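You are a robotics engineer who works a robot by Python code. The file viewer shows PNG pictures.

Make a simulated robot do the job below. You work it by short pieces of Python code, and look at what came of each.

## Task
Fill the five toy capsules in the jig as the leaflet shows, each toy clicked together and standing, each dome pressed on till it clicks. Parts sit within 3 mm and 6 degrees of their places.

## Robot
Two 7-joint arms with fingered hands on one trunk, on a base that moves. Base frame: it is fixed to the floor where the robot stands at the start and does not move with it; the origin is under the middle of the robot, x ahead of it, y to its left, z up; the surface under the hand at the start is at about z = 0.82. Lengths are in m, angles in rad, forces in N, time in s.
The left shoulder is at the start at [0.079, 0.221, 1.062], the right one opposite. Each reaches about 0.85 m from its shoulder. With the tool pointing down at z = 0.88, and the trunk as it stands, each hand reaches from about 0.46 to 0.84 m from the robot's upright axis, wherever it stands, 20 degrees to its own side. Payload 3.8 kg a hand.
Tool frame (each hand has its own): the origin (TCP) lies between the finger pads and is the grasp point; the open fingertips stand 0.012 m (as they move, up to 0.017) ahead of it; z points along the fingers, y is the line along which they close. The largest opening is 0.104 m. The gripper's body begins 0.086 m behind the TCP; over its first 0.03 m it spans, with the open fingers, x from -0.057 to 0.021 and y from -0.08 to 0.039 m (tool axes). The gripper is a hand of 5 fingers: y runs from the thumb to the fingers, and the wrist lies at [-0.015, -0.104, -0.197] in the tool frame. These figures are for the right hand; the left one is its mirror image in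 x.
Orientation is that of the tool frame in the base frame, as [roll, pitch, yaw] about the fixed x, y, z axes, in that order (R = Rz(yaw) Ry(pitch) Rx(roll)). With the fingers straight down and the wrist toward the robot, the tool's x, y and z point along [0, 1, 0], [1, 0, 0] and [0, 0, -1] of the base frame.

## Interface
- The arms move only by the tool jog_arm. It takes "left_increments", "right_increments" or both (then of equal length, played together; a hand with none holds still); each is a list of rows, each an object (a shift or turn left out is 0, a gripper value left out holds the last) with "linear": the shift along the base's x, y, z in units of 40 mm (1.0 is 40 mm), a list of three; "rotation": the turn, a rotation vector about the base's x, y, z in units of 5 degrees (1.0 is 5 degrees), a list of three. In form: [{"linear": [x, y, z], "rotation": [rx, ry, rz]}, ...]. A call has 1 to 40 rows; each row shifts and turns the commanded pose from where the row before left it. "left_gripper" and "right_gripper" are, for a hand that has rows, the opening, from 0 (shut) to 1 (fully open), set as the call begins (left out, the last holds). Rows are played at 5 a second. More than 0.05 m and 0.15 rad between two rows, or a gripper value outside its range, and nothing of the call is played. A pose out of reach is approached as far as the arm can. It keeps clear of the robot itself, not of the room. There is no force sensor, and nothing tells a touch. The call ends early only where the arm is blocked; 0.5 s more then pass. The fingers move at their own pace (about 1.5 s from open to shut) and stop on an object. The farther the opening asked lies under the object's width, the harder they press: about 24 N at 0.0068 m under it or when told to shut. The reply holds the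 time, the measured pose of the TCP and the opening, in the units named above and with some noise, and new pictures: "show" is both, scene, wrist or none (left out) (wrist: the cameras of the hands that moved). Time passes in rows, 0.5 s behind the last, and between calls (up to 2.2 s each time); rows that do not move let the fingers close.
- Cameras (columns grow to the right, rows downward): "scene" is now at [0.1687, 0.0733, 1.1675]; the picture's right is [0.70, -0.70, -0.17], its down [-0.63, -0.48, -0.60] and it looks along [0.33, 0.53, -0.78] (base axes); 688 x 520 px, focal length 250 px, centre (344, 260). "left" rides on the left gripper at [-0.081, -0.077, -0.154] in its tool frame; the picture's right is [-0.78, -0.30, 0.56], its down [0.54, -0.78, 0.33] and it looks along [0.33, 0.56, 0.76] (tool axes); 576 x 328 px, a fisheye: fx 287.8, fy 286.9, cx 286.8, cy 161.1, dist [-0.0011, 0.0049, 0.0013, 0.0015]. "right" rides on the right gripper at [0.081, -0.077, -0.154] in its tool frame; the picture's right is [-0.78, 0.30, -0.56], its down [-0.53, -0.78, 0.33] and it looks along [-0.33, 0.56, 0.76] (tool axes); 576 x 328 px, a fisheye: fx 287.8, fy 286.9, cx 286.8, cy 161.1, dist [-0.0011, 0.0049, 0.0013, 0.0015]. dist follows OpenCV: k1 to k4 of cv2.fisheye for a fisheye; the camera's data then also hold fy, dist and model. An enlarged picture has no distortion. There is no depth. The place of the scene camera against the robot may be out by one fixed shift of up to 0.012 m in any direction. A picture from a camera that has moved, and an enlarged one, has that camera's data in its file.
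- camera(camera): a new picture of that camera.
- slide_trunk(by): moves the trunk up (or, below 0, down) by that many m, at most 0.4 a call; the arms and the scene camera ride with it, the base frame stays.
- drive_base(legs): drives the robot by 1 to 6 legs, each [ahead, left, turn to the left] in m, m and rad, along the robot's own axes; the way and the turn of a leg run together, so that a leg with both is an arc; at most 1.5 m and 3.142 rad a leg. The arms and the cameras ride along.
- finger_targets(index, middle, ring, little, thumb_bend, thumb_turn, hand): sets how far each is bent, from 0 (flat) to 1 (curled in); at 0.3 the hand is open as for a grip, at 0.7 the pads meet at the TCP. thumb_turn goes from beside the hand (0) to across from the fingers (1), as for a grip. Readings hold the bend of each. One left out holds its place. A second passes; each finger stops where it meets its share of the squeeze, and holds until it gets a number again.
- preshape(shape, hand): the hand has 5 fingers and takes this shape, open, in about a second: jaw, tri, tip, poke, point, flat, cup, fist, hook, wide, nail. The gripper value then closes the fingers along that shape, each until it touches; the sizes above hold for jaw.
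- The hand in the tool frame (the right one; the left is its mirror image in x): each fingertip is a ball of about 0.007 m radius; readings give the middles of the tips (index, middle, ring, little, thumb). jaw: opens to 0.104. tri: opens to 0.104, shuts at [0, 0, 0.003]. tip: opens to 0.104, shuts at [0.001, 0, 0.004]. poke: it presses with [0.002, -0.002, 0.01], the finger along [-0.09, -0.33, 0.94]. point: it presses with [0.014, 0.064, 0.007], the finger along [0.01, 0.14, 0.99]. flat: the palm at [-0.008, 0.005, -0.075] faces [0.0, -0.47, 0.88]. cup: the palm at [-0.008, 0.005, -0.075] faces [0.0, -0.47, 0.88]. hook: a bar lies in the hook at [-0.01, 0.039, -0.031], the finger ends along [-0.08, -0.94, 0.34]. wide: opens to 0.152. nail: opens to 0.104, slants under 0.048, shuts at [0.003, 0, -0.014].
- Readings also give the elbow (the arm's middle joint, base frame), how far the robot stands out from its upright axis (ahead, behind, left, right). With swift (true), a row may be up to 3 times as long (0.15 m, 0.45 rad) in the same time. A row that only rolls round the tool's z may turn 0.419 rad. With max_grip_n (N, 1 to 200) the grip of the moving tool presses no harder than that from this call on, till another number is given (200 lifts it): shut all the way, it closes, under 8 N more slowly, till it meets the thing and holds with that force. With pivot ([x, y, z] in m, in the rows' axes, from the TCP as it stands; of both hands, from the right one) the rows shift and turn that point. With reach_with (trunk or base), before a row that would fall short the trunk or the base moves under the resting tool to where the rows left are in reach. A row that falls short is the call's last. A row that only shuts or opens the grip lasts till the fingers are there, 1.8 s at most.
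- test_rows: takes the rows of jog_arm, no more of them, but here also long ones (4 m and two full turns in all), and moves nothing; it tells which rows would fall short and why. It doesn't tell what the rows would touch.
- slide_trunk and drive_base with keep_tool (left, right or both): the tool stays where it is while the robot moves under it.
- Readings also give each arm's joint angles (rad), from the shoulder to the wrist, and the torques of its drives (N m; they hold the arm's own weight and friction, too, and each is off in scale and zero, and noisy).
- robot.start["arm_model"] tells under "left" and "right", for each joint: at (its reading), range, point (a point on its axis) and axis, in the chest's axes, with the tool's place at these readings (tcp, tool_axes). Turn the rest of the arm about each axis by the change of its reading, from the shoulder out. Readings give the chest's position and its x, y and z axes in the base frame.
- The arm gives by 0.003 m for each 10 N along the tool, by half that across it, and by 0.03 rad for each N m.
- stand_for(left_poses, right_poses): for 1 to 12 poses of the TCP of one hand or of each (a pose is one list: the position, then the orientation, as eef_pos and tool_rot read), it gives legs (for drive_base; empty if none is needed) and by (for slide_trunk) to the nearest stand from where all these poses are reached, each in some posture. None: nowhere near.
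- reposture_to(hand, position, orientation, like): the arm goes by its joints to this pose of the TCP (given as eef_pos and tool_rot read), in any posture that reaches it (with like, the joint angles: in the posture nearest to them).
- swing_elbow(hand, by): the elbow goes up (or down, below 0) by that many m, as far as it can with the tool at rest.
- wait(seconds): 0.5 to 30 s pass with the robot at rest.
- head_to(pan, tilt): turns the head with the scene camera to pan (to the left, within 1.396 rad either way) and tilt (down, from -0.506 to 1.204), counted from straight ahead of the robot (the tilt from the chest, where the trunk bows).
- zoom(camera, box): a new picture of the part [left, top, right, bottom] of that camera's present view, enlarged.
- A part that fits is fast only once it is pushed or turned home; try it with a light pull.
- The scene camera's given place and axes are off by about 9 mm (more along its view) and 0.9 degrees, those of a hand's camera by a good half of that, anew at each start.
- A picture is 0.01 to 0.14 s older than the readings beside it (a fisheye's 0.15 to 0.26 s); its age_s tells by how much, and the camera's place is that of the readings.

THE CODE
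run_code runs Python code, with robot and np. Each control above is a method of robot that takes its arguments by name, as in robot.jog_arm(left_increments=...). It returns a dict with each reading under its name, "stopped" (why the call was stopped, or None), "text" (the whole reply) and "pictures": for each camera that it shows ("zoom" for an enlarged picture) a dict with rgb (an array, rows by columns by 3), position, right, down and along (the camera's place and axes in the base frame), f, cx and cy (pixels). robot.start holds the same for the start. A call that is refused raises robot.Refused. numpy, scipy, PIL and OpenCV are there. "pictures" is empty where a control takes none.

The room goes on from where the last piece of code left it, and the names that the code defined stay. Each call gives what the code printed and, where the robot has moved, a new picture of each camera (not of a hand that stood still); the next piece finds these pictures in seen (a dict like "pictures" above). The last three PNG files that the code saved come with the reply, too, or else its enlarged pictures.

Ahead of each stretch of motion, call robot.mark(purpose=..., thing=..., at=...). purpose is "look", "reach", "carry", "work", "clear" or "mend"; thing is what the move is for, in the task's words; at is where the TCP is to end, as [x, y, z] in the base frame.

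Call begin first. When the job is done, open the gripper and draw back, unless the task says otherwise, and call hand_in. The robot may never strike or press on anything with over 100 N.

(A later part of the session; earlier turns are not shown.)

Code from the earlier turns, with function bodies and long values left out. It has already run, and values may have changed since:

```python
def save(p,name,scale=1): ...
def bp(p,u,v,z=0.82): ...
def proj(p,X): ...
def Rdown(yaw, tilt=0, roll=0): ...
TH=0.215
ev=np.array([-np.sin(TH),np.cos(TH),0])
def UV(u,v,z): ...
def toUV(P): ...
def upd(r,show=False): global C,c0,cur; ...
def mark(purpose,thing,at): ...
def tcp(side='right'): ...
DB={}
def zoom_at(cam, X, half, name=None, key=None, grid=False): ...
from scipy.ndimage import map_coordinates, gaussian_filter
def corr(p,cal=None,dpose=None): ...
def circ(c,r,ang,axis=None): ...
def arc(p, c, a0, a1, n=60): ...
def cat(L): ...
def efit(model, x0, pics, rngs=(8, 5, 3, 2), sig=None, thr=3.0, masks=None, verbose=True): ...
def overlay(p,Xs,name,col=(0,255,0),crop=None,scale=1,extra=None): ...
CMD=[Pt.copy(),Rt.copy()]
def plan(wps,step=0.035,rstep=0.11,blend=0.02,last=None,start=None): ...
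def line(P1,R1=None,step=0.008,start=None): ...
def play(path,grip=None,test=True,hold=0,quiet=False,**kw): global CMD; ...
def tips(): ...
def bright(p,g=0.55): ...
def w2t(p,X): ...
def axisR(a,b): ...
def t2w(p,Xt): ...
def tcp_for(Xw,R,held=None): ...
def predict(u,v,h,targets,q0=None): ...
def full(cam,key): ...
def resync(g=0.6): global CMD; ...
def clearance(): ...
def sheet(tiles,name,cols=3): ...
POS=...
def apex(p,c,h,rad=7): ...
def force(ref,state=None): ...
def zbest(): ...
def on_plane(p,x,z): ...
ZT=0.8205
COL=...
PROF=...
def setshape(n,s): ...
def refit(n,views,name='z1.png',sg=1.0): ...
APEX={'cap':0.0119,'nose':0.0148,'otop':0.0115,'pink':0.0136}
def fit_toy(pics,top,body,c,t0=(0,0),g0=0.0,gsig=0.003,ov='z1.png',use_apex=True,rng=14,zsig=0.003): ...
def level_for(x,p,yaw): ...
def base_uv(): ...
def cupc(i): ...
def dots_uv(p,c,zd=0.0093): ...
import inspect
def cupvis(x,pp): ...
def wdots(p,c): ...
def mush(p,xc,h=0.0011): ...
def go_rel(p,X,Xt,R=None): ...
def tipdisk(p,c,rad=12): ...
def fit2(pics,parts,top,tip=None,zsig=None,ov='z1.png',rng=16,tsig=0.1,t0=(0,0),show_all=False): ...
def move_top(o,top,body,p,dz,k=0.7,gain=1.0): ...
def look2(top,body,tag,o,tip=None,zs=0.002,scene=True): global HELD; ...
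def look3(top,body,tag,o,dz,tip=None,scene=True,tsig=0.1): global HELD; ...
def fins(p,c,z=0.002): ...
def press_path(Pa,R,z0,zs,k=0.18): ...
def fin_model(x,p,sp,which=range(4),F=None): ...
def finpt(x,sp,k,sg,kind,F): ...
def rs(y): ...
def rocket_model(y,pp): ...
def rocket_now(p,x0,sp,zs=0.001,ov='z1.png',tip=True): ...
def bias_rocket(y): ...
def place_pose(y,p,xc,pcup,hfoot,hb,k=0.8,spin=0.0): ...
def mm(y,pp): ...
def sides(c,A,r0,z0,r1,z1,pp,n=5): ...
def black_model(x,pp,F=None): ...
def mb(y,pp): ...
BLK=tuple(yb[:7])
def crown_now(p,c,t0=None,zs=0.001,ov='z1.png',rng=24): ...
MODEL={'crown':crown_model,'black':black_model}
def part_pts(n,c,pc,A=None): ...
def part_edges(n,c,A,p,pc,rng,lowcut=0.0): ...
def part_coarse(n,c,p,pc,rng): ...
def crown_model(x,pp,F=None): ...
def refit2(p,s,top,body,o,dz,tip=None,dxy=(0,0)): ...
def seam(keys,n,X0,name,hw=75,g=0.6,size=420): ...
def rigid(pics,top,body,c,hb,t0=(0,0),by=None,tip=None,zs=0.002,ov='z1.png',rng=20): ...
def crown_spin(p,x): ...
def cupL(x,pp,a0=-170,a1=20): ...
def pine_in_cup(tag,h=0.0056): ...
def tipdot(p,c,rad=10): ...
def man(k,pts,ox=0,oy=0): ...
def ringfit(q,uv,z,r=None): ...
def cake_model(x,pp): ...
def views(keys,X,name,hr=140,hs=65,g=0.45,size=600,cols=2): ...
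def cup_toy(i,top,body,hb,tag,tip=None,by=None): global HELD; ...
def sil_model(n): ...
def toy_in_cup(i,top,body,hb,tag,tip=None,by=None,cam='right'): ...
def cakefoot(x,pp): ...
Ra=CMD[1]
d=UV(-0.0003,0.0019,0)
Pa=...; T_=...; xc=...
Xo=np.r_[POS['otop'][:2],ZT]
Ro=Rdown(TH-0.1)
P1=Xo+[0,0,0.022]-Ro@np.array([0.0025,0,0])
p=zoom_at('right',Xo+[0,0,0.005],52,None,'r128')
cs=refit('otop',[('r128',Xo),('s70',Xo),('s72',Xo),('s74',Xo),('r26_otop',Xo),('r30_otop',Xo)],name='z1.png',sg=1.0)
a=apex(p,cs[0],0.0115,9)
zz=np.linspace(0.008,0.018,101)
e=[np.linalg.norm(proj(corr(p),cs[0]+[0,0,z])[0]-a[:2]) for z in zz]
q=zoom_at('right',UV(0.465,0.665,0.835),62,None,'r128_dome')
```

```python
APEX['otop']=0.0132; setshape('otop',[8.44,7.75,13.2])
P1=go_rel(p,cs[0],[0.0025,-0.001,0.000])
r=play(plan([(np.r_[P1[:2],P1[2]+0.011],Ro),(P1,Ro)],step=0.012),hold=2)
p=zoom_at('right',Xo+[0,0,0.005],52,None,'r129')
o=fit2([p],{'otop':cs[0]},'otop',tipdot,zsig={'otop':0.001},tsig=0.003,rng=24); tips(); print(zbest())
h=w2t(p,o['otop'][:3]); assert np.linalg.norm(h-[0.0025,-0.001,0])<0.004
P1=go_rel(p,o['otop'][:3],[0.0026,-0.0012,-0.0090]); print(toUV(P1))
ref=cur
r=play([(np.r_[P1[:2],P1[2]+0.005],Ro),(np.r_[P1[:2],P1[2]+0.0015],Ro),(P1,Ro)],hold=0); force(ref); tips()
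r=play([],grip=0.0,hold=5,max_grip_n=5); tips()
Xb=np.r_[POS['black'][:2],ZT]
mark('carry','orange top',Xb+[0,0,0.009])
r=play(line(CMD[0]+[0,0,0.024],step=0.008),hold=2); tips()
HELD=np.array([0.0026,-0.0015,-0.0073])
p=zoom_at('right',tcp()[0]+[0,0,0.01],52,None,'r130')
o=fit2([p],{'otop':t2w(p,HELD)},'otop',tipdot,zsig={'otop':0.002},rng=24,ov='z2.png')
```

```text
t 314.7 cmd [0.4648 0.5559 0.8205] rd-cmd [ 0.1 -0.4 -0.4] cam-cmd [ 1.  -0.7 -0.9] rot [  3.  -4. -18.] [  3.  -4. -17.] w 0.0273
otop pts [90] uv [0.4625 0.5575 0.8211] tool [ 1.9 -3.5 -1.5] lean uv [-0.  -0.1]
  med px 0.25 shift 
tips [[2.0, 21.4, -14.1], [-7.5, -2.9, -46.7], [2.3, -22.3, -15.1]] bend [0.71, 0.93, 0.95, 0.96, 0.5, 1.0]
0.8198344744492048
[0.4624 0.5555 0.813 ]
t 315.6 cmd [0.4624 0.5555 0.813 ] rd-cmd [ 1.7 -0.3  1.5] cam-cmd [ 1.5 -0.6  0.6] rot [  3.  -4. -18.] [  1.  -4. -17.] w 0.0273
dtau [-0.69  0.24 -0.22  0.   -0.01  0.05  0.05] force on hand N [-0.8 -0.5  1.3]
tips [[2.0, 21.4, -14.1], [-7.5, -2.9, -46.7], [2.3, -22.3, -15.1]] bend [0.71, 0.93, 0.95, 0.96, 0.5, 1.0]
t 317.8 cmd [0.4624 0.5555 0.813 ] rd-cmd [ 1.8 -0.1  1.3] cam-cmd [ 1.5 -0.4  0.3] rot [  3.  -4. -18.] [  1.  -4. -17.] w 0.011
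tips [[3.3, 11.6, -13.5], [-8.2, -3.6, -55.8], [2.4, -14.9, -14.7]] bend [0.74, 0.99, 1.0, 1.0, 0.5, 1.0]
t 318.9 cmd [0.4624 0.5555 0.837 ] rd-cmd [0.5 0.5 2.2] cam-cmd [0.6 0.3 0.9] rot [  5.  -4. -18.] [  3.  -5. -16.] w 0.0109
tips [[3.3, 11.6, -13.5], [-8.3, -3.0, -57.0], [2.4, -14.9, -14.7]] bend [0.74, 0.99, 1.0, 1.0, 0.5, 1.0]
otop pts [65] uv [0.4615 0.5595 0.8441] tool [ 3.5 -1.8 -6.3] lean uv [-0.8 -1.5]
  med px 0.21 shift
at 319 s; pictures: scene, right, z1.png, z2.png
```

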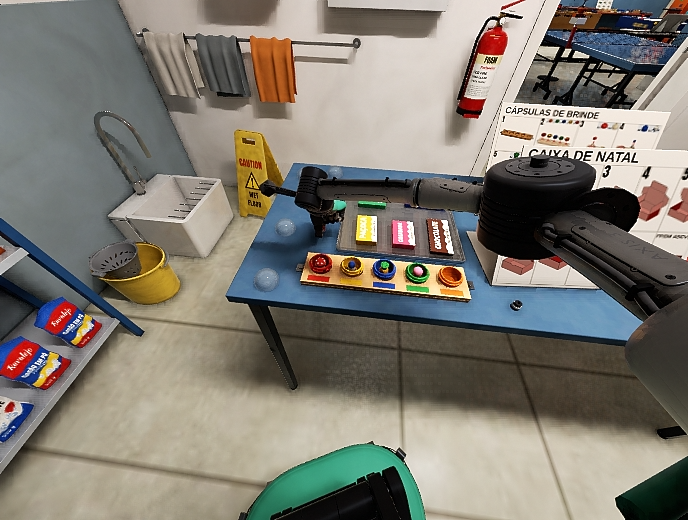

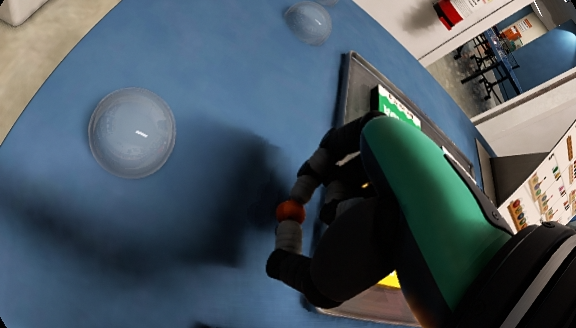

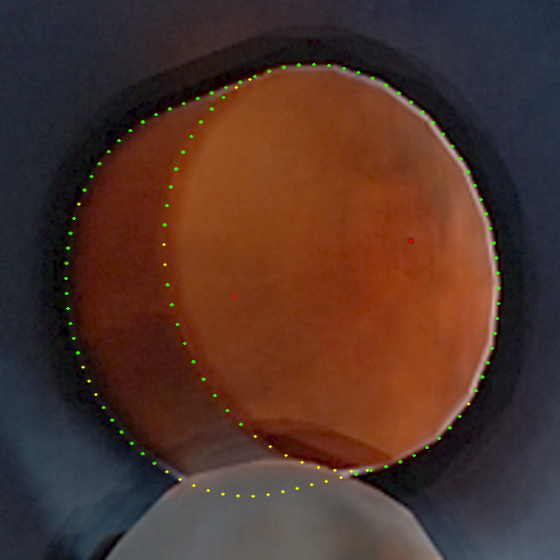

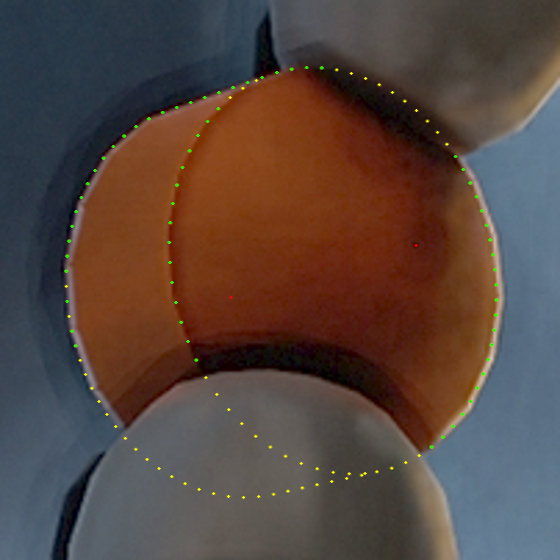

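```python
HELD=w2t(p,o['otop'][:3])
for yw in (-1.4,-1.2,0.3,0.7):
    print(yw); predict(*base_uv(),cur['robot x, y, heading'][2],[(UV(0.31,0.28,0.88),Rdown(TH+(yw-0.1)/2)),(UV(0.293,0.099,0.83),Rdown(TH+yw)),(UV(0.341,0.24,0.85),Rdown(TH+yw))])
print(toUV(corr(full('scene','s130f'))['position']))
```

```text
-1.4
[0.31 0.28 0.88] q [ 1.45  1.27 -1.72  2.23  0.77 -1.71  2.19] e 0.0000 elbow [0.144 0.032 1.162] leaflet dist 0.252
[0.293 0.099 0.83 ] q [ 1.36  1.59 -1.78  2.08  0.87 -1.61  2.46] e 0.0000 elbow [ 0.071 -0.024  1.178] leaflet dist 0.177
[0.341 0.24  0.85 ] q [ 1.42  1.14 -1.7   1.88  1.03 -1.83  2.6 ] e 0.0000 elbow [0.167 0.061 1.151] leaflet dist 0.177
-1.2
[0.31 0.28 0.88] q [ 1.46  1.31 -1.74  2.26  0.73 -1.65  2.1 ] e 0.0000 elbow [0.137 0.024 1.165] leaflet dist 0.251
[0.293 0.099 0.83 ] q [ 1.37  1.65 -1.82  2.14  0.76 -1.52  2.31] e 0.0000 elbow [ 0.055 -0.033  1.182] leaflet dist 0.191
[0.341 0.24  0.85 ] q [ 1.44  1.19 -1.74  1.96  0.93 -1.76  2.46] e 0.0000 elbow [0.159 0.049 1.155] leaflet dist 0.191
0.3
[0.31 0.28 0.88] q [ 1.5   1.6  -1.82  2.34  0.61 -1.06  1.37] e 0.0000 elbow [ 0.069 -0.026  1.18 ] leaflet dist 0.248
[0.293 0.099 0.83 ] q [ 1.24  2.02 -1.81  2.11  0.94 -0.34  0.63] e 0.0001 elbow [-0.041 -0.056  1.226] leaflet dist 0.231
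[0.341 0.24  0.85 ] q [ 1.43  1.67 -1.81  2.16  0.71 -0.72  1.03] e 0.0000 elbow [ 0.052 -0.034  1.184] leaflet dist 0.197
0.7
[0.31 0.28 0.88] q [ 1.51  1.66 -1.83  2.32  0.69 -0.89  1.12] e 0.0000 elbow [ 0.055 -0.033  1.183] leaflet dist 0.246
[0.293 0.099 0.83 ] q [ 1.35  2.   -1.87  1.96  1.94 -0.4  -0.69] e 0.0000 elbow [-0.039 -0.057  1.212] leaflet dist 0.220
[0.341 0.24  0.85 ] q [ 1.25  1.69 -1.62  2.05  1.23 -0.5   0.24] e 0.0000 elbow [ 0.049 -0.035  1.191] leaflet dist 0.170
[-0.0411  0.4503  1.2935]
at 319 s; pictures: none, as the robot has not moved
```

```python
Rr=Rdown(TH-1.3)
P1=tcp_for(Xb+[0,0,0.031],Rr)
r=play(plan([(UV(0.448,0.53,0.872),Rdown(TH-0.15)),(UV(0.40,0.43,0.880),Rdown(TH-0.4)),(UV(0.305,0.24,0.878),Rdown(TH-1.0)),(np.r_[P1[:2],0.862]+ev*0.025,Rr),(P1,Rr)],step=0.035,rstep=0.13),hold=2); tips(); resync(0.6); clearance()
p=zoom_at('right',tcp()[0]+[0,0,0.003],52,None,'r131'); s=zoom_at('scene',Xb+[0,0,0.018],43,None,'s131')
def black_model(x,pp,F=None):
    rt,h,rb,r1,z1,r2,z2=BLK; c=np.array(x[:3]); A=axisR(*x[3:5]) if len(x)>3 else np.eye(3); n=A[:,2]
    return cat([circ(c+n*h,rt,arc(pp,c,-80,80,20),A),circ(c+n*z1,r1,arc(pp,c,-80,80,36),A),circ(c+n*z2,r2,arc(pp,c,-80,80,36),A)])
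MODEL['black']=black_model
o=fit2([p,s],{'otop':t2w(p,HELD),'black':Xb},'otop',tipdot,zsig={'otop':0.002,'black':0.002},rng=30)
```

```text
t 322.8 cmd [0.2905 0.0965 0.8452] rd-cmd [-0.3  0.2  0.4] cam-cmd [ 1.1 -1.3  0.7] rot [-3. -8. -7.] [-4. -9. -8.] w 0.0109
tips [[3.3, 11.6, -13.5], [-8.3, -3.0, -57.0], [2.4, -14.9, -14.7]] bend [0.74, 0.99, 1.0, 1.0, 0.5, 1.0]
elbow [ 0.0571 -0.0317  1.1842] wrist [0.2487 0.1957 1.0424] axis-to-leaflet [np.float64(0.193), np.float64(0.434)]
otop pts [69, 59] uv [0.2945 0.0978 0.852 ] tool [ 3.6 -1.7 -6. ] lean uv [-2.   1.3]
black pts [89, 92] uv [0.2934 0.0991 0.8193] tool [ 2.7 -3.6 26.7]
  med px 0.35 shift [ 5.8 -3.8 -9.7]
  top - body mm [ 1.1  -1.35 32.7 ]
at 323 s; pictures: scene, right, z1.png
```

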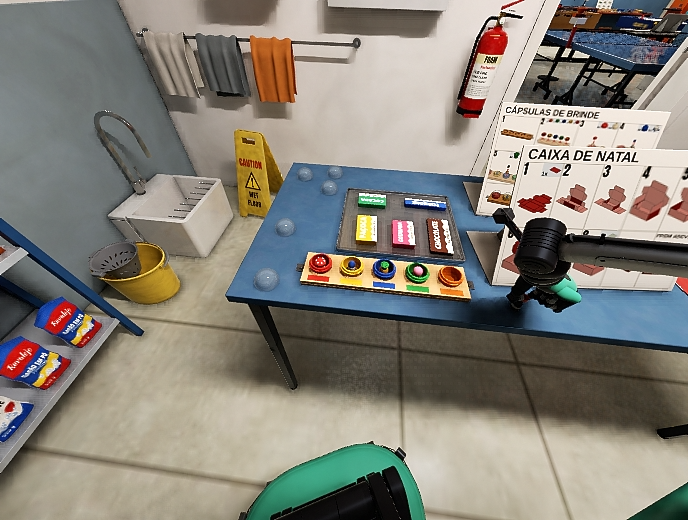

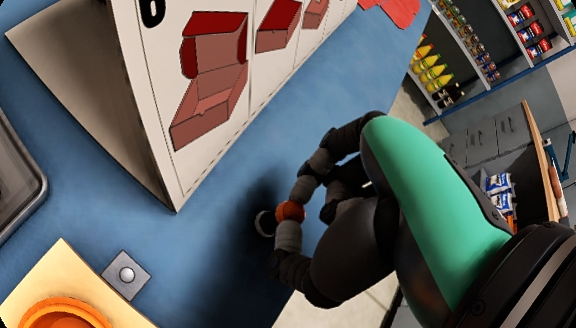

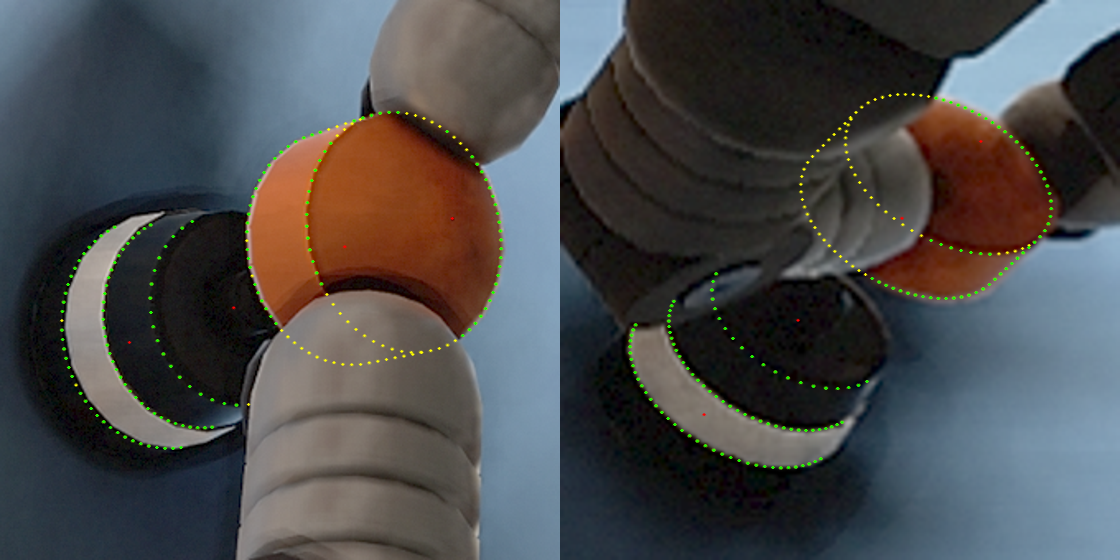

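```python
HELD=w2t(p,o['otop'][:3])
P1,R1=move_top(o,'otop','black',p,0.0232,0.7,gain=0.9)
r=play([(np.r_[(CMD[0]+(P1-CMD[0])*min(1,k*1.5))[:2],(CMD[0]+(P1-CMD[0])*k)[2]],R1) for k in (0.4,0.75,0.93,1.0)],hold=2); tips()
def look4(top,body,tag,o,tip=None):
    global HELD
    Xb=o[body][:3]; p=zoom_at('right',tcp()[0]+tcp()[1]@HELD,52,None,'r'+tag); s=zoom_at('scene',Xb+[0,0,0.018],43,None,'s'+tag)
    o=fit2([p,s],{top:t2w(p,HELD),body:Xb},top,tip,rng=24); HELD=w2t(p,o[top][:3]); return o,p,s
o,p,s=look4('otop','black','132',o,tipdot)
```

```text
t 324.1 cmd [0.2896 0.0975 0.8361] rd-cmd [-0.1  1.4  1.3] cam-cmd [0.7 0.9 1.6] rot [-0. -6. -7.] [ 1. -5. -8.] w 0.0107
tips [[3.3, 11.6, -13.5], [-8.3, -3.0, -57.0], [1.8, -16.3, -14.1]] bend [0.74, 0.99, 1.0, 1.0, 0.5, 1.0]
otop pts [81, 50] uv [0.293  0.1006 0.8432] tool [ 3.2 -1.5 -5.5] lean uv [-1.2  1.1]
black pts [87, 91] uv [0.2935 0.1011 0.8197] tool [ 4.1 -1.4 17.9]
  med px 0.43 shift [  7.5  -8.  -13. ]
  top - body mm [-0.49 -0.52 23.41]
at 324 s; pictures: scene, right, z1.png
```

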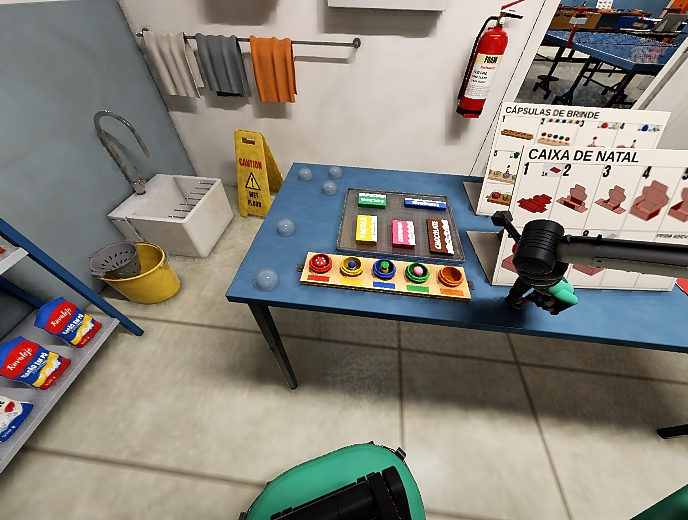

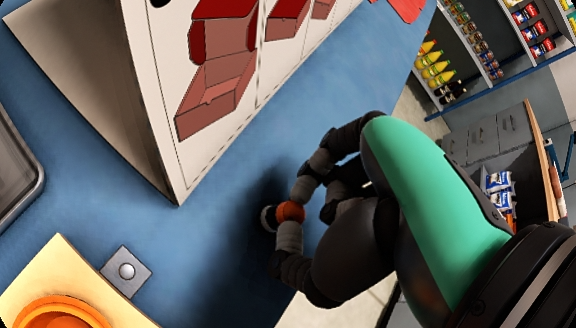

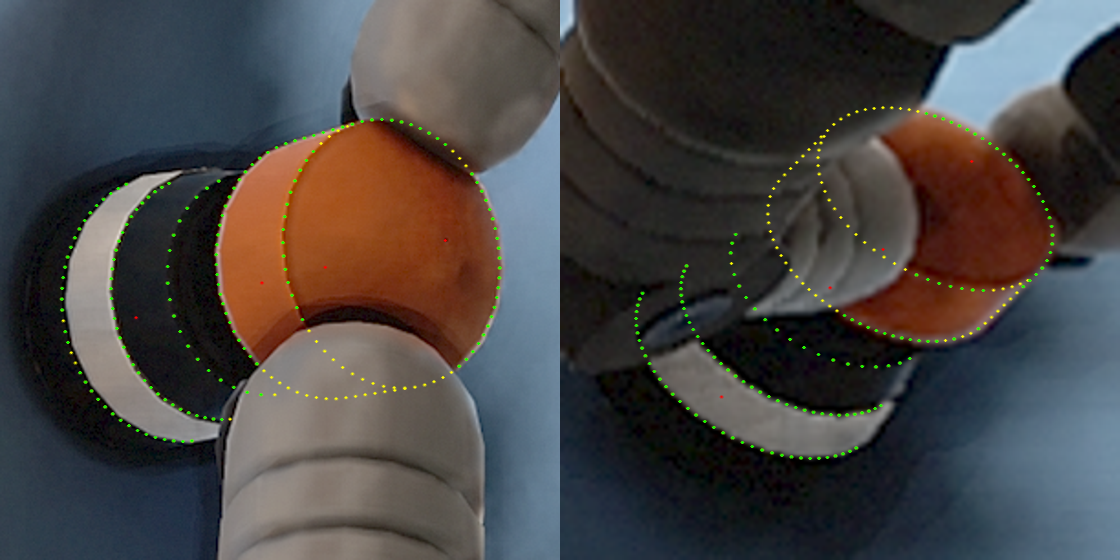

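```python
MODEL['otop']=sil_model('otop')
def fit3(p,s,top,body,o,tip=None,sh=(-0.0015,0.004,0),ov='z1.png'):
    sh=UV(*sh); cb=part_coarse(body,o[body][:3]+sh,s,corr(s),9)[0]; d=cb-o[body][:3]
    return fit2([p,s],{top:o[top][:3],body:o[body][:3]},top,tip,init={top:[o[top][:3],o[top][:3]+d],body:[o[body][:3],cb]},t0=o[top][3:5],ov=ov)
o2=fit3(p,s,'otop','black',o)
o3=fit3(p,s,'otop','black',o,tipdot,ov=None)
```

```text
otop pts [94, 112] uv [0.293  0.1006 0.8431] tool [ 3.1 -1.5 -5.5] lean uv [-0.8  0.7]
black pts [88, 91] uv [0.2936 0.1012 0.8199] tool [ 4.2 -1.5 17.8]
  med px 0.44 shift [  5.7  -6.2 -10.6]
  top - body mm [-0.57 -0.58 23.26]
otop pts [94, 112] uv [0.293  0.1005 0.8431] tool [ 3.1 -1.5 -5.4] lean uv [-1.2  1. ]
black pts [88, 91] uv [0.2935 0.1011 0.8198] tool [ 4.1 -1.5 17.9]
  med px 0.44 shift [  6.5  -7.  -11.7]
  top - body mm [-0.53 -0.6  23.3 ]
at 324 s; pictures: z1.png
```

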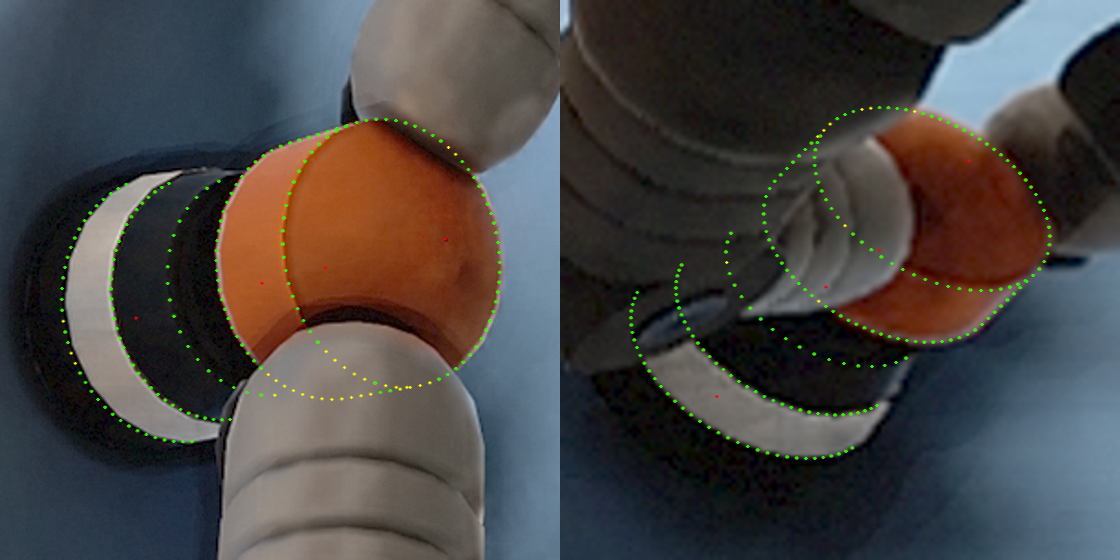

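```python
o=o2; HELD=w2t(p,o['otop'][:3])
P1,R1=move_top(o,'otop','black',p,0.0215,0.0,gain=0.8)
r=play([(CMD[0]+(P1-CMD[0])*k,R1) for k in (0.6,1.0)],hold=2)
o,p,s=look4('otop','black','133',o); o=fit3(p,s,'otop','black',o)
d=o['black'][:3]-o['otop'][:3]
if np.linalg.norm(d[:2])<0.0006:
    g_=-d[2]-0.0168; HELD=w2t(p,o['otop'][:3]); Pa=CMD[0]+d*[0.7,0.7,0]; Ra=CMD[1]; ref=cur
    mark('work','orange top',Pa-[0,0,g_+0.0024])
    r=play([(Pa-[0,0,z],Ra) for z in np.linspace(0,g_+0.0024,6)[1:]],hold=2); force(ref); tips()
    o,p,s=look4('otop','black','134',o)
```

```text
t 325.1 cmd [0.29   0.0979 0.8343] rd-cmd [1.6 0.6 2.1] cam-cmd [0.9 1.  2.3] rot [ 1. -8. -9.] [-0. -7. -9.] w 0.0107
otop pts [96, 108] uv [0.2935 0.101  0.8418] tool [ 2.9 -1.4 -5.2] lean uv [-0.8  0.9]
black pts [83, 90] uv [0.2934 0.1006 0.82  ] tool [ 3.  -0.6 16.6]
  med px 0.43 shift [  6.8  -6.6 -11.9]
  top - body mm [ 0.13  0.39 21.75]
otop pts [96, 109] uv [0.2935 0.101  0.8418] tool [ 2.9 -1.4 -5.2] lean uv [-0.8  1. ]
black pts [84, 89] uv [0.2934 0.1006 0.82  ] tool [ 3.  -0.6 16.6]
  med px 0.46 shift [  8.1  -8.  -13.6]
  top - body mm [ 0.16  0.4  21.81]
t 326.5 cmd [0.2899 0.0976 0.8269] rd-cmd [ 0.6 -0.6  3.2] cam-cmd [0.6 0.1 1.9] rot [-1. -8. -8.] [-0. -7. -7.] w 0.0111
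dtau [-0.81  0.11 -1.93  0.22  0.65  0.26  0.06] force on hand N [ 0.2 -0.   4.9]
tips [[3.2, 11.7, -14.1], [-8.3, -3.0, -57.0], [1.9, -14.5, -14.9]] bend [0.74, 0.99, 1.0, 1.0, 0.5, 1.0]
otop pts [94, 109] uv [0.293  0.0997 0.8354] tool [ 2.8 -1.3 -6.6] lean uv [-0.8 -0.9]
black pts [77, 89] uv [0.293  0.0994 0.8175] tool [ 3.  -0.7 11.2]
  med px 0.53 shift [ 11.8 -10.9 -15.8]
  top - body mm [-0.01  0.26 17.88]
at 327 s; pictures: scene, right, z1.png
```

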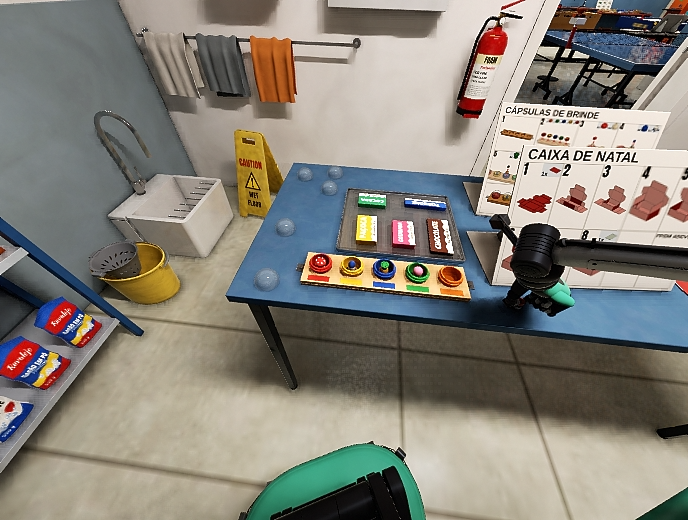

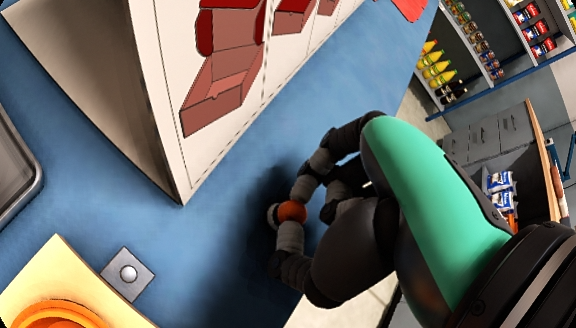

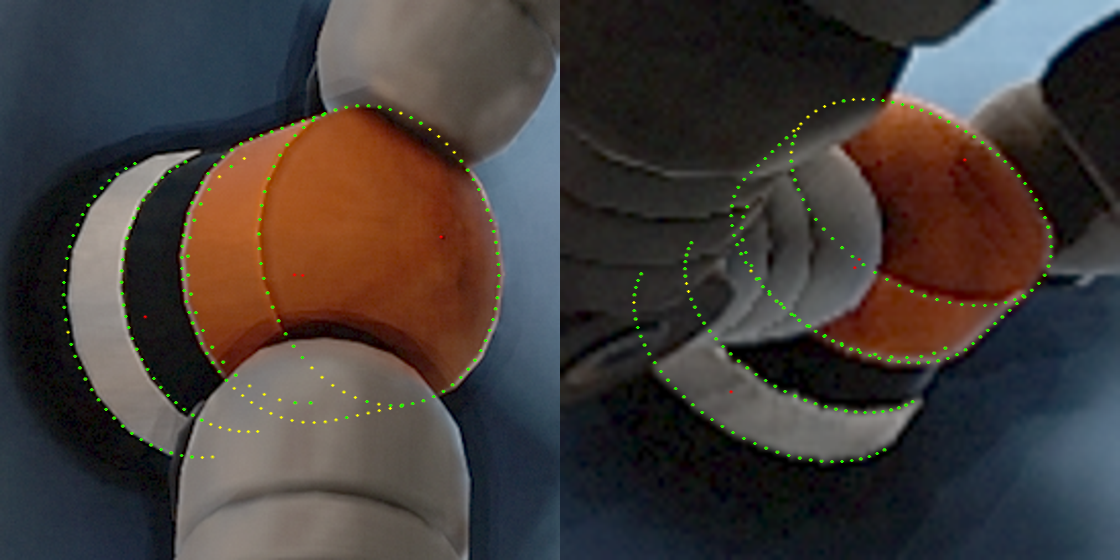

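```python
Pl=CMD[0].copy()
Ax=Pl+Ra@w2t(p,o['otop'][:3]); Ax[2]=0
P1=Ax-Rr@np.array([0.0034,-0.0012,0.0]); P1[2]=Pl[2]+0.0175; print(toUV(Pl),toUV(P1))
r=play([(Pl+[0,0,0.001],Ra),(Pl+[0,0,0.002],Ra),(Pl+[0,0,0.006],Ra),(np.r_[(Pl+P1)[:2]/2,Pl[2]+0.013],Rr),(P1,Rr)],grip=0.023,max_grip_n=200,quiet=True)
r=play([],grip=0.002,hold=2); tips()
p=zoom_at('right',Xb+[0,0,0.015],52,None,'r135'); s=zoom_at('scene',Xb+[0,0,0.015],43,None,'s135')
def coax(p,top,body,c,hb,ov='z1.png',zs=0.001):
    x=fit_toy([p],top,body,c,g0=hb-PROF[body][-1][1]*1e-3,gsig=0.003,use_apex=False,zsig=zs,rng=24,ov=ov); return x
x=coax(p,'otop','black',np.r_[o['otop'][:2],ZT+0.0175],0.0175)
views(['r135','s135'],Xb+[0,0,0.015],'z2.png')
```

```text
[0.2899 0.0976 0.8269] [0.2895 0.0975 0.8444]
t 329.7 cmd [0.2895 0.0975 0.8444] rd-cmd [-0.4 -0.8  1. ] cam-cmd [-1.4 -0.6  1.3] rot [-0. -3. -6.] [ 0.  1. -8.] w 0.0
tips [[4.7, 3.9, -13.4], [-7.9, -3.6, -48.2], [2.6, -6.8, -14.5]] bend [0.76, 0.93, 0.95, 0.96, 0.5, 1.0]
otop uv [0.293  0.1    0.8399] tool [ 5.5 -1.8  5.8] lean uv deg [1.1 2.1] gap mm 1.3 pts [100, 88] med 0.44 apex None
at 330 s; pictures: scene, right, z1.png, z2.png
```

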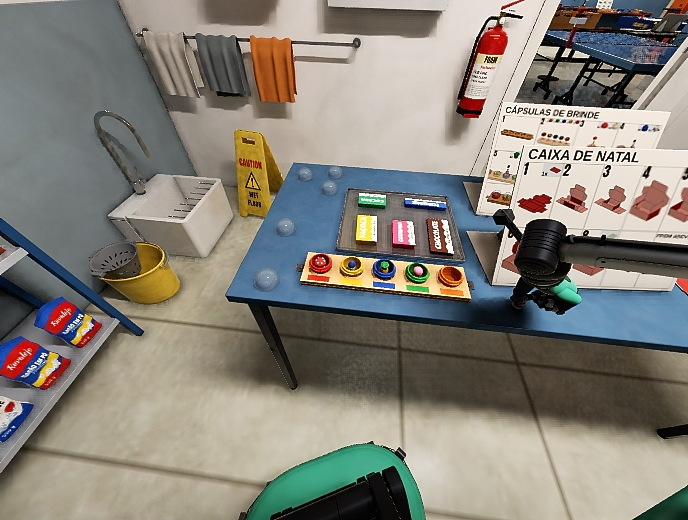

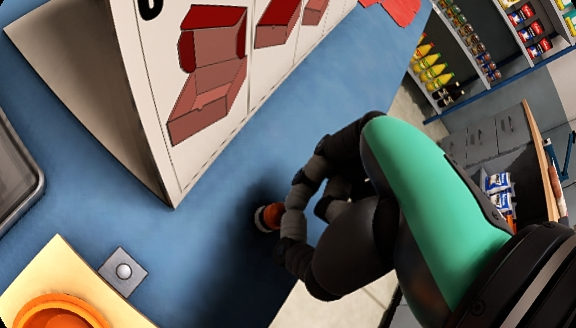

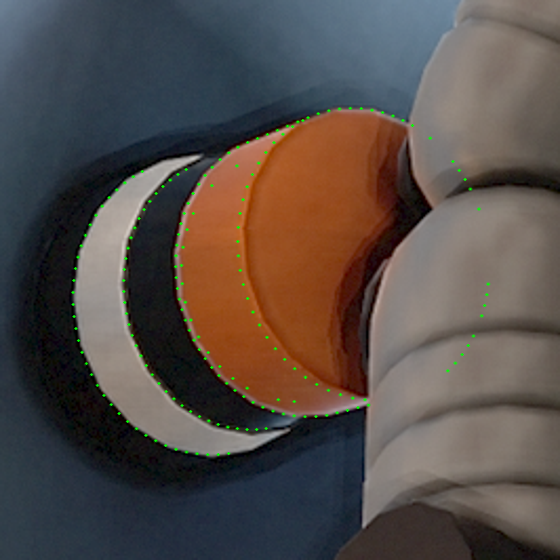

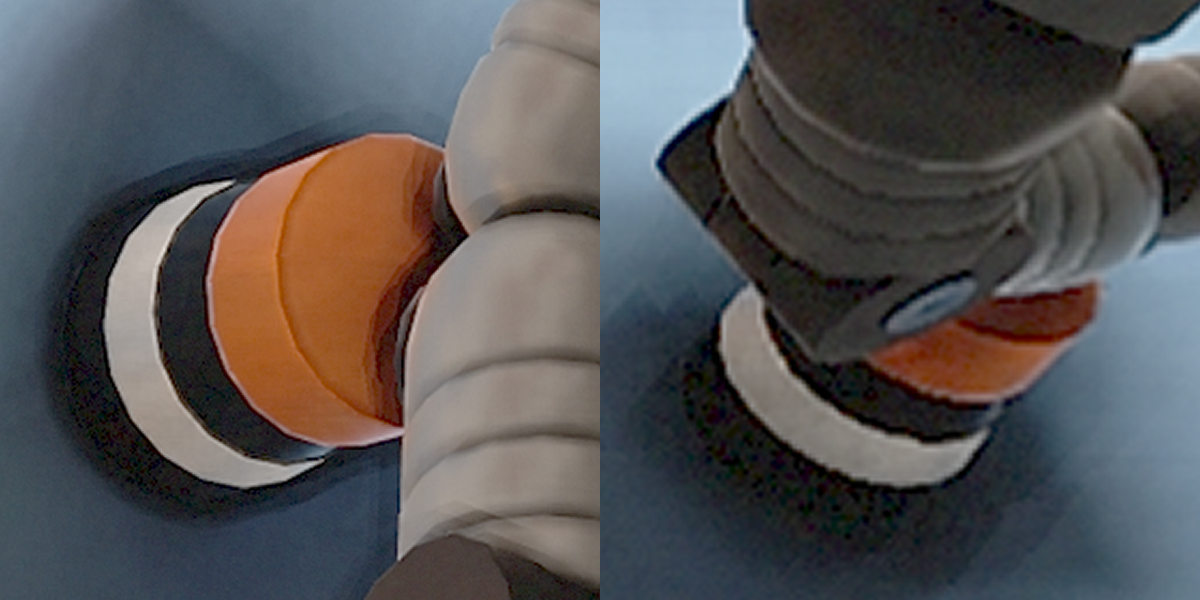

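```python
def band(p,c,zs=0.0003):
    pc=corr(p); c1=part_coarse('black',np.array(c),p,pc,24)[0]; c1=on_plane(p,c1,c[2])
    m=lambda y,pp:cat([circ(y[:3]+[0,0,BLK[4]],BLK[3],arc(pp,y[:3],-80,80,36)),circ(y[:3]+[0,0,BLK[6]],BLK[5],arc(pp,y[:3],-80,80,36))])
    y=efit(m,c1,[p],rngs=(4,3,2),sig=[1,1,zs/20],verbose=False)
    m2=lambda h,pp:circ(y+[0,0,h[0]],0.00844,arc(pp,y,-50,50,40)); h=efit(m2,[0.0175],[p],rngs=(5,3,2),verbose=False)[0]
    print('body in tool',(w2t(p,y)*1e3).round(1),'seam height mm',round(h*1e3,2)); return y
y=band(p,Xb)
ref=cur; Pa=CMD[0]+Rr@np.array([0.0011,0,0])
r=play(press_path(Pa,Rr,0.0024,(0.0005,0.0025,0.0045,0.0065,0.0085)),hold=2); force(ref); tips()
p=zoom_at('right',Xb+[0,0,0.015],52,None,'r136'); y=band(p,Xb)
h=w2t(p,y)*1e3; assert abs(h[0]-3.4)<1.8 and abs(h[1]+1.1)<2.0
r=play(press_path(Pa,Rr,0.0024,(0.011,0.0135,0.0155)),hold=2); force(ref); tips()
p=zoom_at('right',Xb+[0,0,0.015],52,None,'r137'); s=zoom_at('scene',Xb+[0,0,0.015],43,None,'s137'); y=band(p,Xb)
views(['r135','r136','r137','s137'],Xb+[0,0,0.015],'z1.png')
```

```text
body in tool [ 4.9 -1.1 25.2] seam height mm 17.56
t 331.2 cmd [0.2903 0.0988 0.8359] rd-cmd [-0.3  0.3  4.9] cam-cmd [-0.9  0.9  5.1] rot [ -1. -12. -12.] [  0. -10. -14.] w 0.0
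dtau [-2.3  -1.55 -3.09  0.48  1.37  0.74 -0.09] force on hand N [ 1.3 -1.4  9.9]
tips [[5.0, 2.8, -15.6], [-8.0, -2.0, -58.7], [1.9, -6.7, -16.1]] bend [0.77, 1.0, 1.0, 1.0, 0.5, 1.0]
body in tool [ 1.   1.1 20.5] seam height mm 18.9
Traceback (most recent call last):
  File "code208", line 12, in <module>
    h=w2t(p,y)*1e3; assert abs(h[0]-3.4)<1.8 and abs(h[1]+1.1)<2.0
                           ^^^^^^^^^^^^^^^^^^^^^^^^^^^^^^^^^^^^^^^
AssertionError
at 331 s; pictures: scene, right, 1467_zoom.png
```

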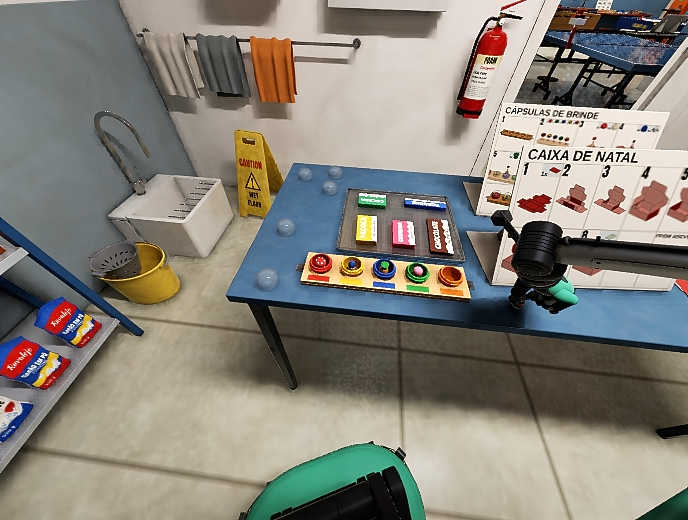

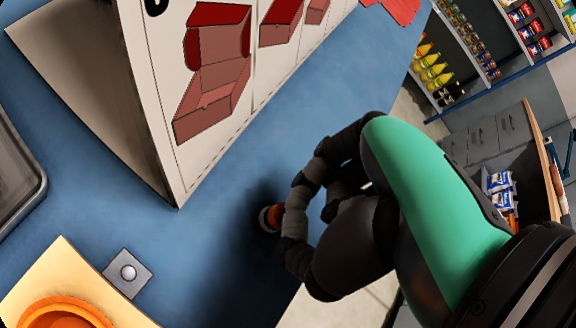

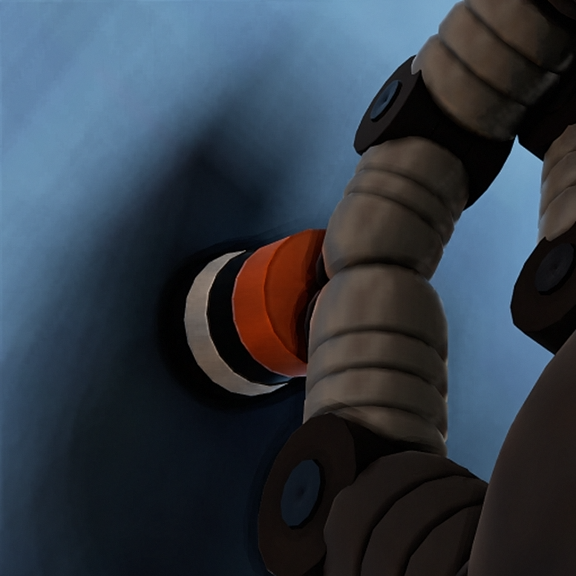

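```python
def band(p,c,zs=0.0003,ov=None):
    pc=corr(p); c=np.array(c); m=lambda y,pp:cat([circ(y[:3]+[0,0,BLK[4]],BLK[3],arc(pp,y[:3],-80,80,36)),circ(y[:3]+[0,0,BLK[6]],BLK[5],arc(pp,y[:3],-80,80,36))])
    g=p['rgb'].astype(float).min(2); X0=m(c,pc)[0]; mid=proj(pc,(X0[:36]+X0[36:])/2); lo=proj(pc,X0[:36]-[0,0,0.0015]); hi=proj(pc,X0[36:]+[0,0,0.002]); best=(-1e9,)
    sm=lambda q:map_coordinates(g,[q[:,1],q[:,0]],order=1).mean()
    for dx in range(-30,31,2):
        for dy in range(-30,31,2):
            s_=sm(mid+[dx,dy])-0.5*sm(lo+[dx,dy])-0.5*sm(hi+[dx,dy])
            if s_>best[0]: best=(s_,dx,dy)
    c1=bp(pc,*(proj(pc,c)[0]+best[1:]),c[2])
    y=efit(m,c1,[p],rngs=(6,4,3,2),sig=[1,1,zs/20],verbose=False)
    m2=lambda h,pp:circ(y+[0,0,h[0]],0.00844,arc(pp,y,-50,50,40)); h=efit(m2,[0.0175],[p],rngs=(5,3,2),verbose=False)[0]
    print('body in tool',(w2t(p,y)*1e3).round(1),'seam height mm',round(h*1e3,2))
    u,v=proj(pc,y+[0,0,0.015])[0]; band.im=overlay(bright(p,0.5),np.vstack([m(y,pc)[0],m2([h],pc)[0]]),None,crop=(int(u)-130,int(v)-130,int(u)+130,int(v)+130),scale=2.2); return y
tl=[]
for k in ('r134','r135','r136'): y=band(DB[k],Xb); tl.append(band.im)
sheet(tl,'z1.png',3)
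```

```text
body in tool [ 4.3 -1.9  8.3] seam height mm 17.33
body in tool [ 4.9 -1.1 25.2] seam height mm 17.56
body in tool [ 3.7 -1.8 20.5] seam height mm 17.32
at 331 s; pictures: z1.png
```

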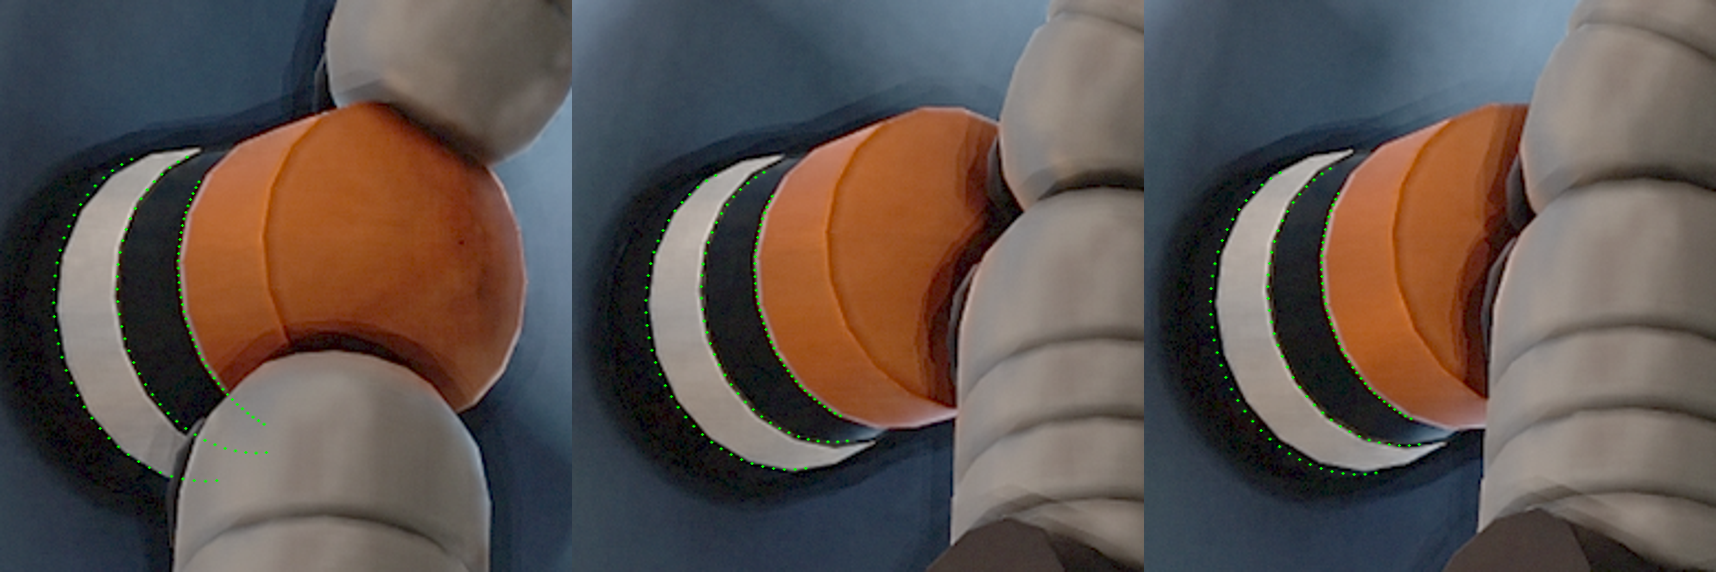

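```python
r=play(press_path(Pa,Rr,0.0024,(0.011,0.0135,0.016,0.017)),hold=1); force(ref); tips()
p=zoom_at('right',Xb+[0,0,0.015],52,None,'r137'); y=band(p,Xb); tl=[band.im]
Pu=Pa+Rr@np.array([0.0,0,0.0005])
r=play([(CMD[0]+(Pu-CMD[0])*k,Rr) for k in (0.3,0.6,0.85,1.0)],quiet=True)
mark('reach','lighthouse',Pu-[0,0,0.013])
r=play([(Pu,Rr),(Pu,Rr),(Pu-[0,0,0.003],Rr),(Pu-[0,0,0.007],Rr),(Pu-[0,0,0.010],Rr)],grip=0.027,hold=2); tips()
p=zoom_at('right',Xb+[0,0,0.015],52,None,'r138'); y=band(p,Xb); tl.append(band.im); sheet(tl,'z1.png',2)
x=rigid([p],'otop','black',y+[0,0,0.0175],0.0175,tip=tipdot,zs=0.0003,rng=6,ov='z2.png')
```

```text
t 332.4 cmd [0.2899 0.1003 0.8274] rd-cmd [ 1.2 -1.9 12.5] cam-cmd [ 1.6 -0.4 12. ] rot [ -1. -22. -14.] [  1. -21. -11.] w 0.0
dtau [-7.2  -4.41 -8.09  0.6   3.26  1.75 -0.26] force on hand N [ 2.8 -2.1 26.3]
tips [[5.0, 3.1, -15.7], [-8.0, -2.0, -58.7], [2.1, -7.2, -17.4]] bend [0.77, 1.0, 1.0, 1.0, 0.5, 1.0]
body in tool [ 3.4 -2.  19. ] seam height mm 17.32
t 335.7 cmd [0.2906 0.0978 0.8339] rd-cmd [0.8 0.6 2.6] cam-cmd [-0.2 -0.   1.3] rot [-2. -6. -9.] [ -1.  -5. -10.] w 0.0268
tips [[1.9, 20.7, -13.9], [-9.0, -3.8, -46.8], [1.9, -22.0, -15.2]] bend [0.71, 0.93, 0.95, 0.96, 0.5, 1.0]
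body in tool [ 3.5 -3.  14.8] seam height mm 17.55
otop uv [0.2931 0.1016 0.8382] tool [ 3.7 -3.1 -2.9] lean uv [-0.5 -0.6] pts [120, 74] med 0.4
at 336 s; pictures: scene, right, z1.png, z2.png
```

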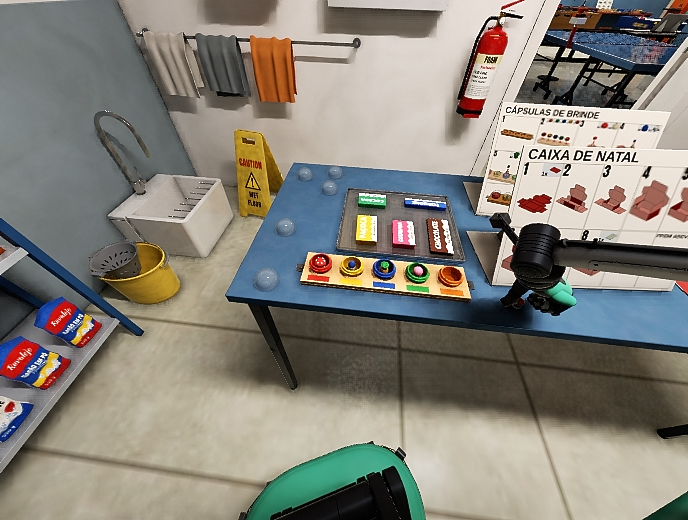

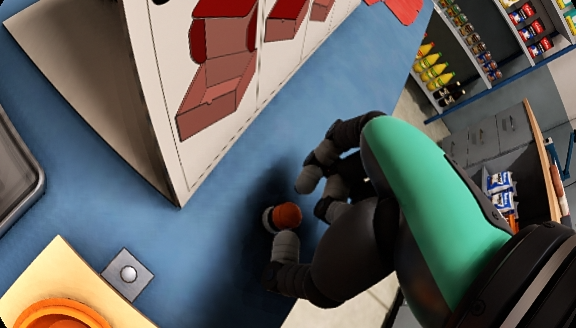

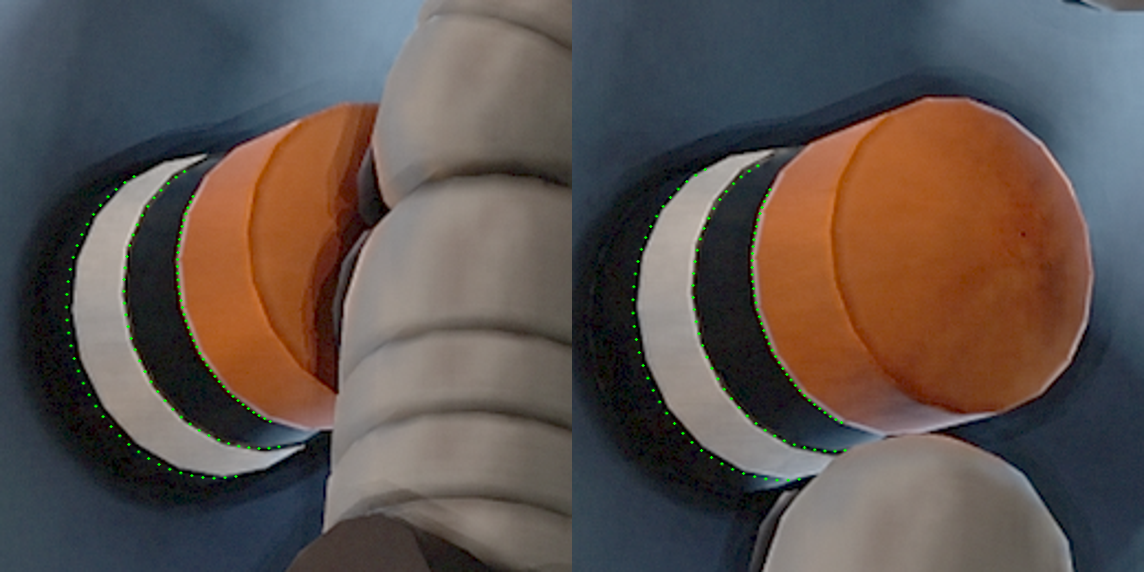

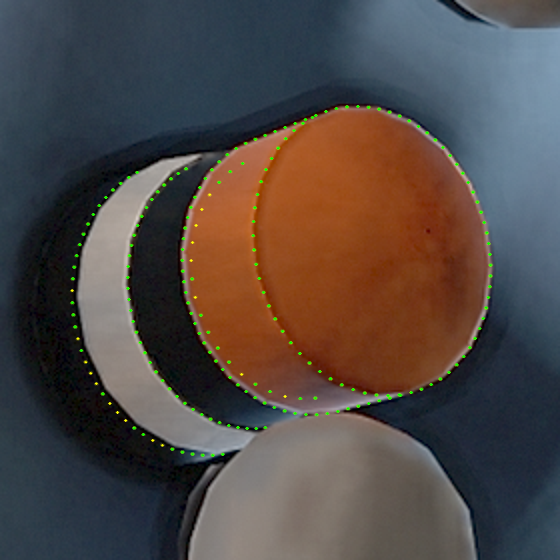

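```python
P1=go_rel(p,x[:3],[0.0030,-0.0015,-0.0056])
r=play([(CMD[0]+(P1-CMD[0])*0.6,Rr),(P1,Rr)],quiet=True)
r=play([],grip=0.0,hold=5,max_grip_n=5); tips()
mark('carry','lighthouse',cupc(4)+[0,0,-0.007])
r=play(line(CMD[0]+[0,0,0.021],step=0.007),hold=2); tips()
HELD=np.array([0.003,-0.0015,-0.0056])
p=zoom_at('right',tcp()[0]+[0,0,0.005],52,None,'r139'); s=zoom_at('scene',tcp()[0],43,None,'s139')
x=rigid([p],'otop','black',t2w(p,HELD),0.0175,zs=0.001,rng=14); views(['r139','s139'],x[:3],'z2.png')
```

```text
t 338.5 cmd [0.2908 0.0995 0.8313] rd-cmd [ 0.7 -0.7  1.4] cam-cmd [ 0.8 -0.5  1.2] rot [-3. -4. -9.] [  0.  -4. -11.] w 0.0104
tips [[3.5, 11.2, -12.4], [-9.5, -3.3, -56.1], [2.9, -14.6, -15.1]] bend [0.74, 0.99, 1.0, 1.0, 0.5, 1.0]
t 339.6 cmd [0.2908 0.0995 0.8523] rd-cmd [0.  1.8 1.7] cam-cmd [-0.6  0.9  0.1] rot [-2. -6. -9.] [ 0. -4. -9.] w 0.0104
tips [[3.5, 11.2, -12.4], [-8.3, -3.7, -56.3], [2.9, -14.6, -15.1]] bend [0.74, 0.99, 1.0, 1.0, 0.5, 1.0]
otop uv [0.2927 0.1026 0.8578] tool [ 3.1 -1.5 -5.4] lean uv [-0.2  3.3] pts [91, 74] med 0.57
at 340 s; pictures: scene, right, z1.png, z2.png
```

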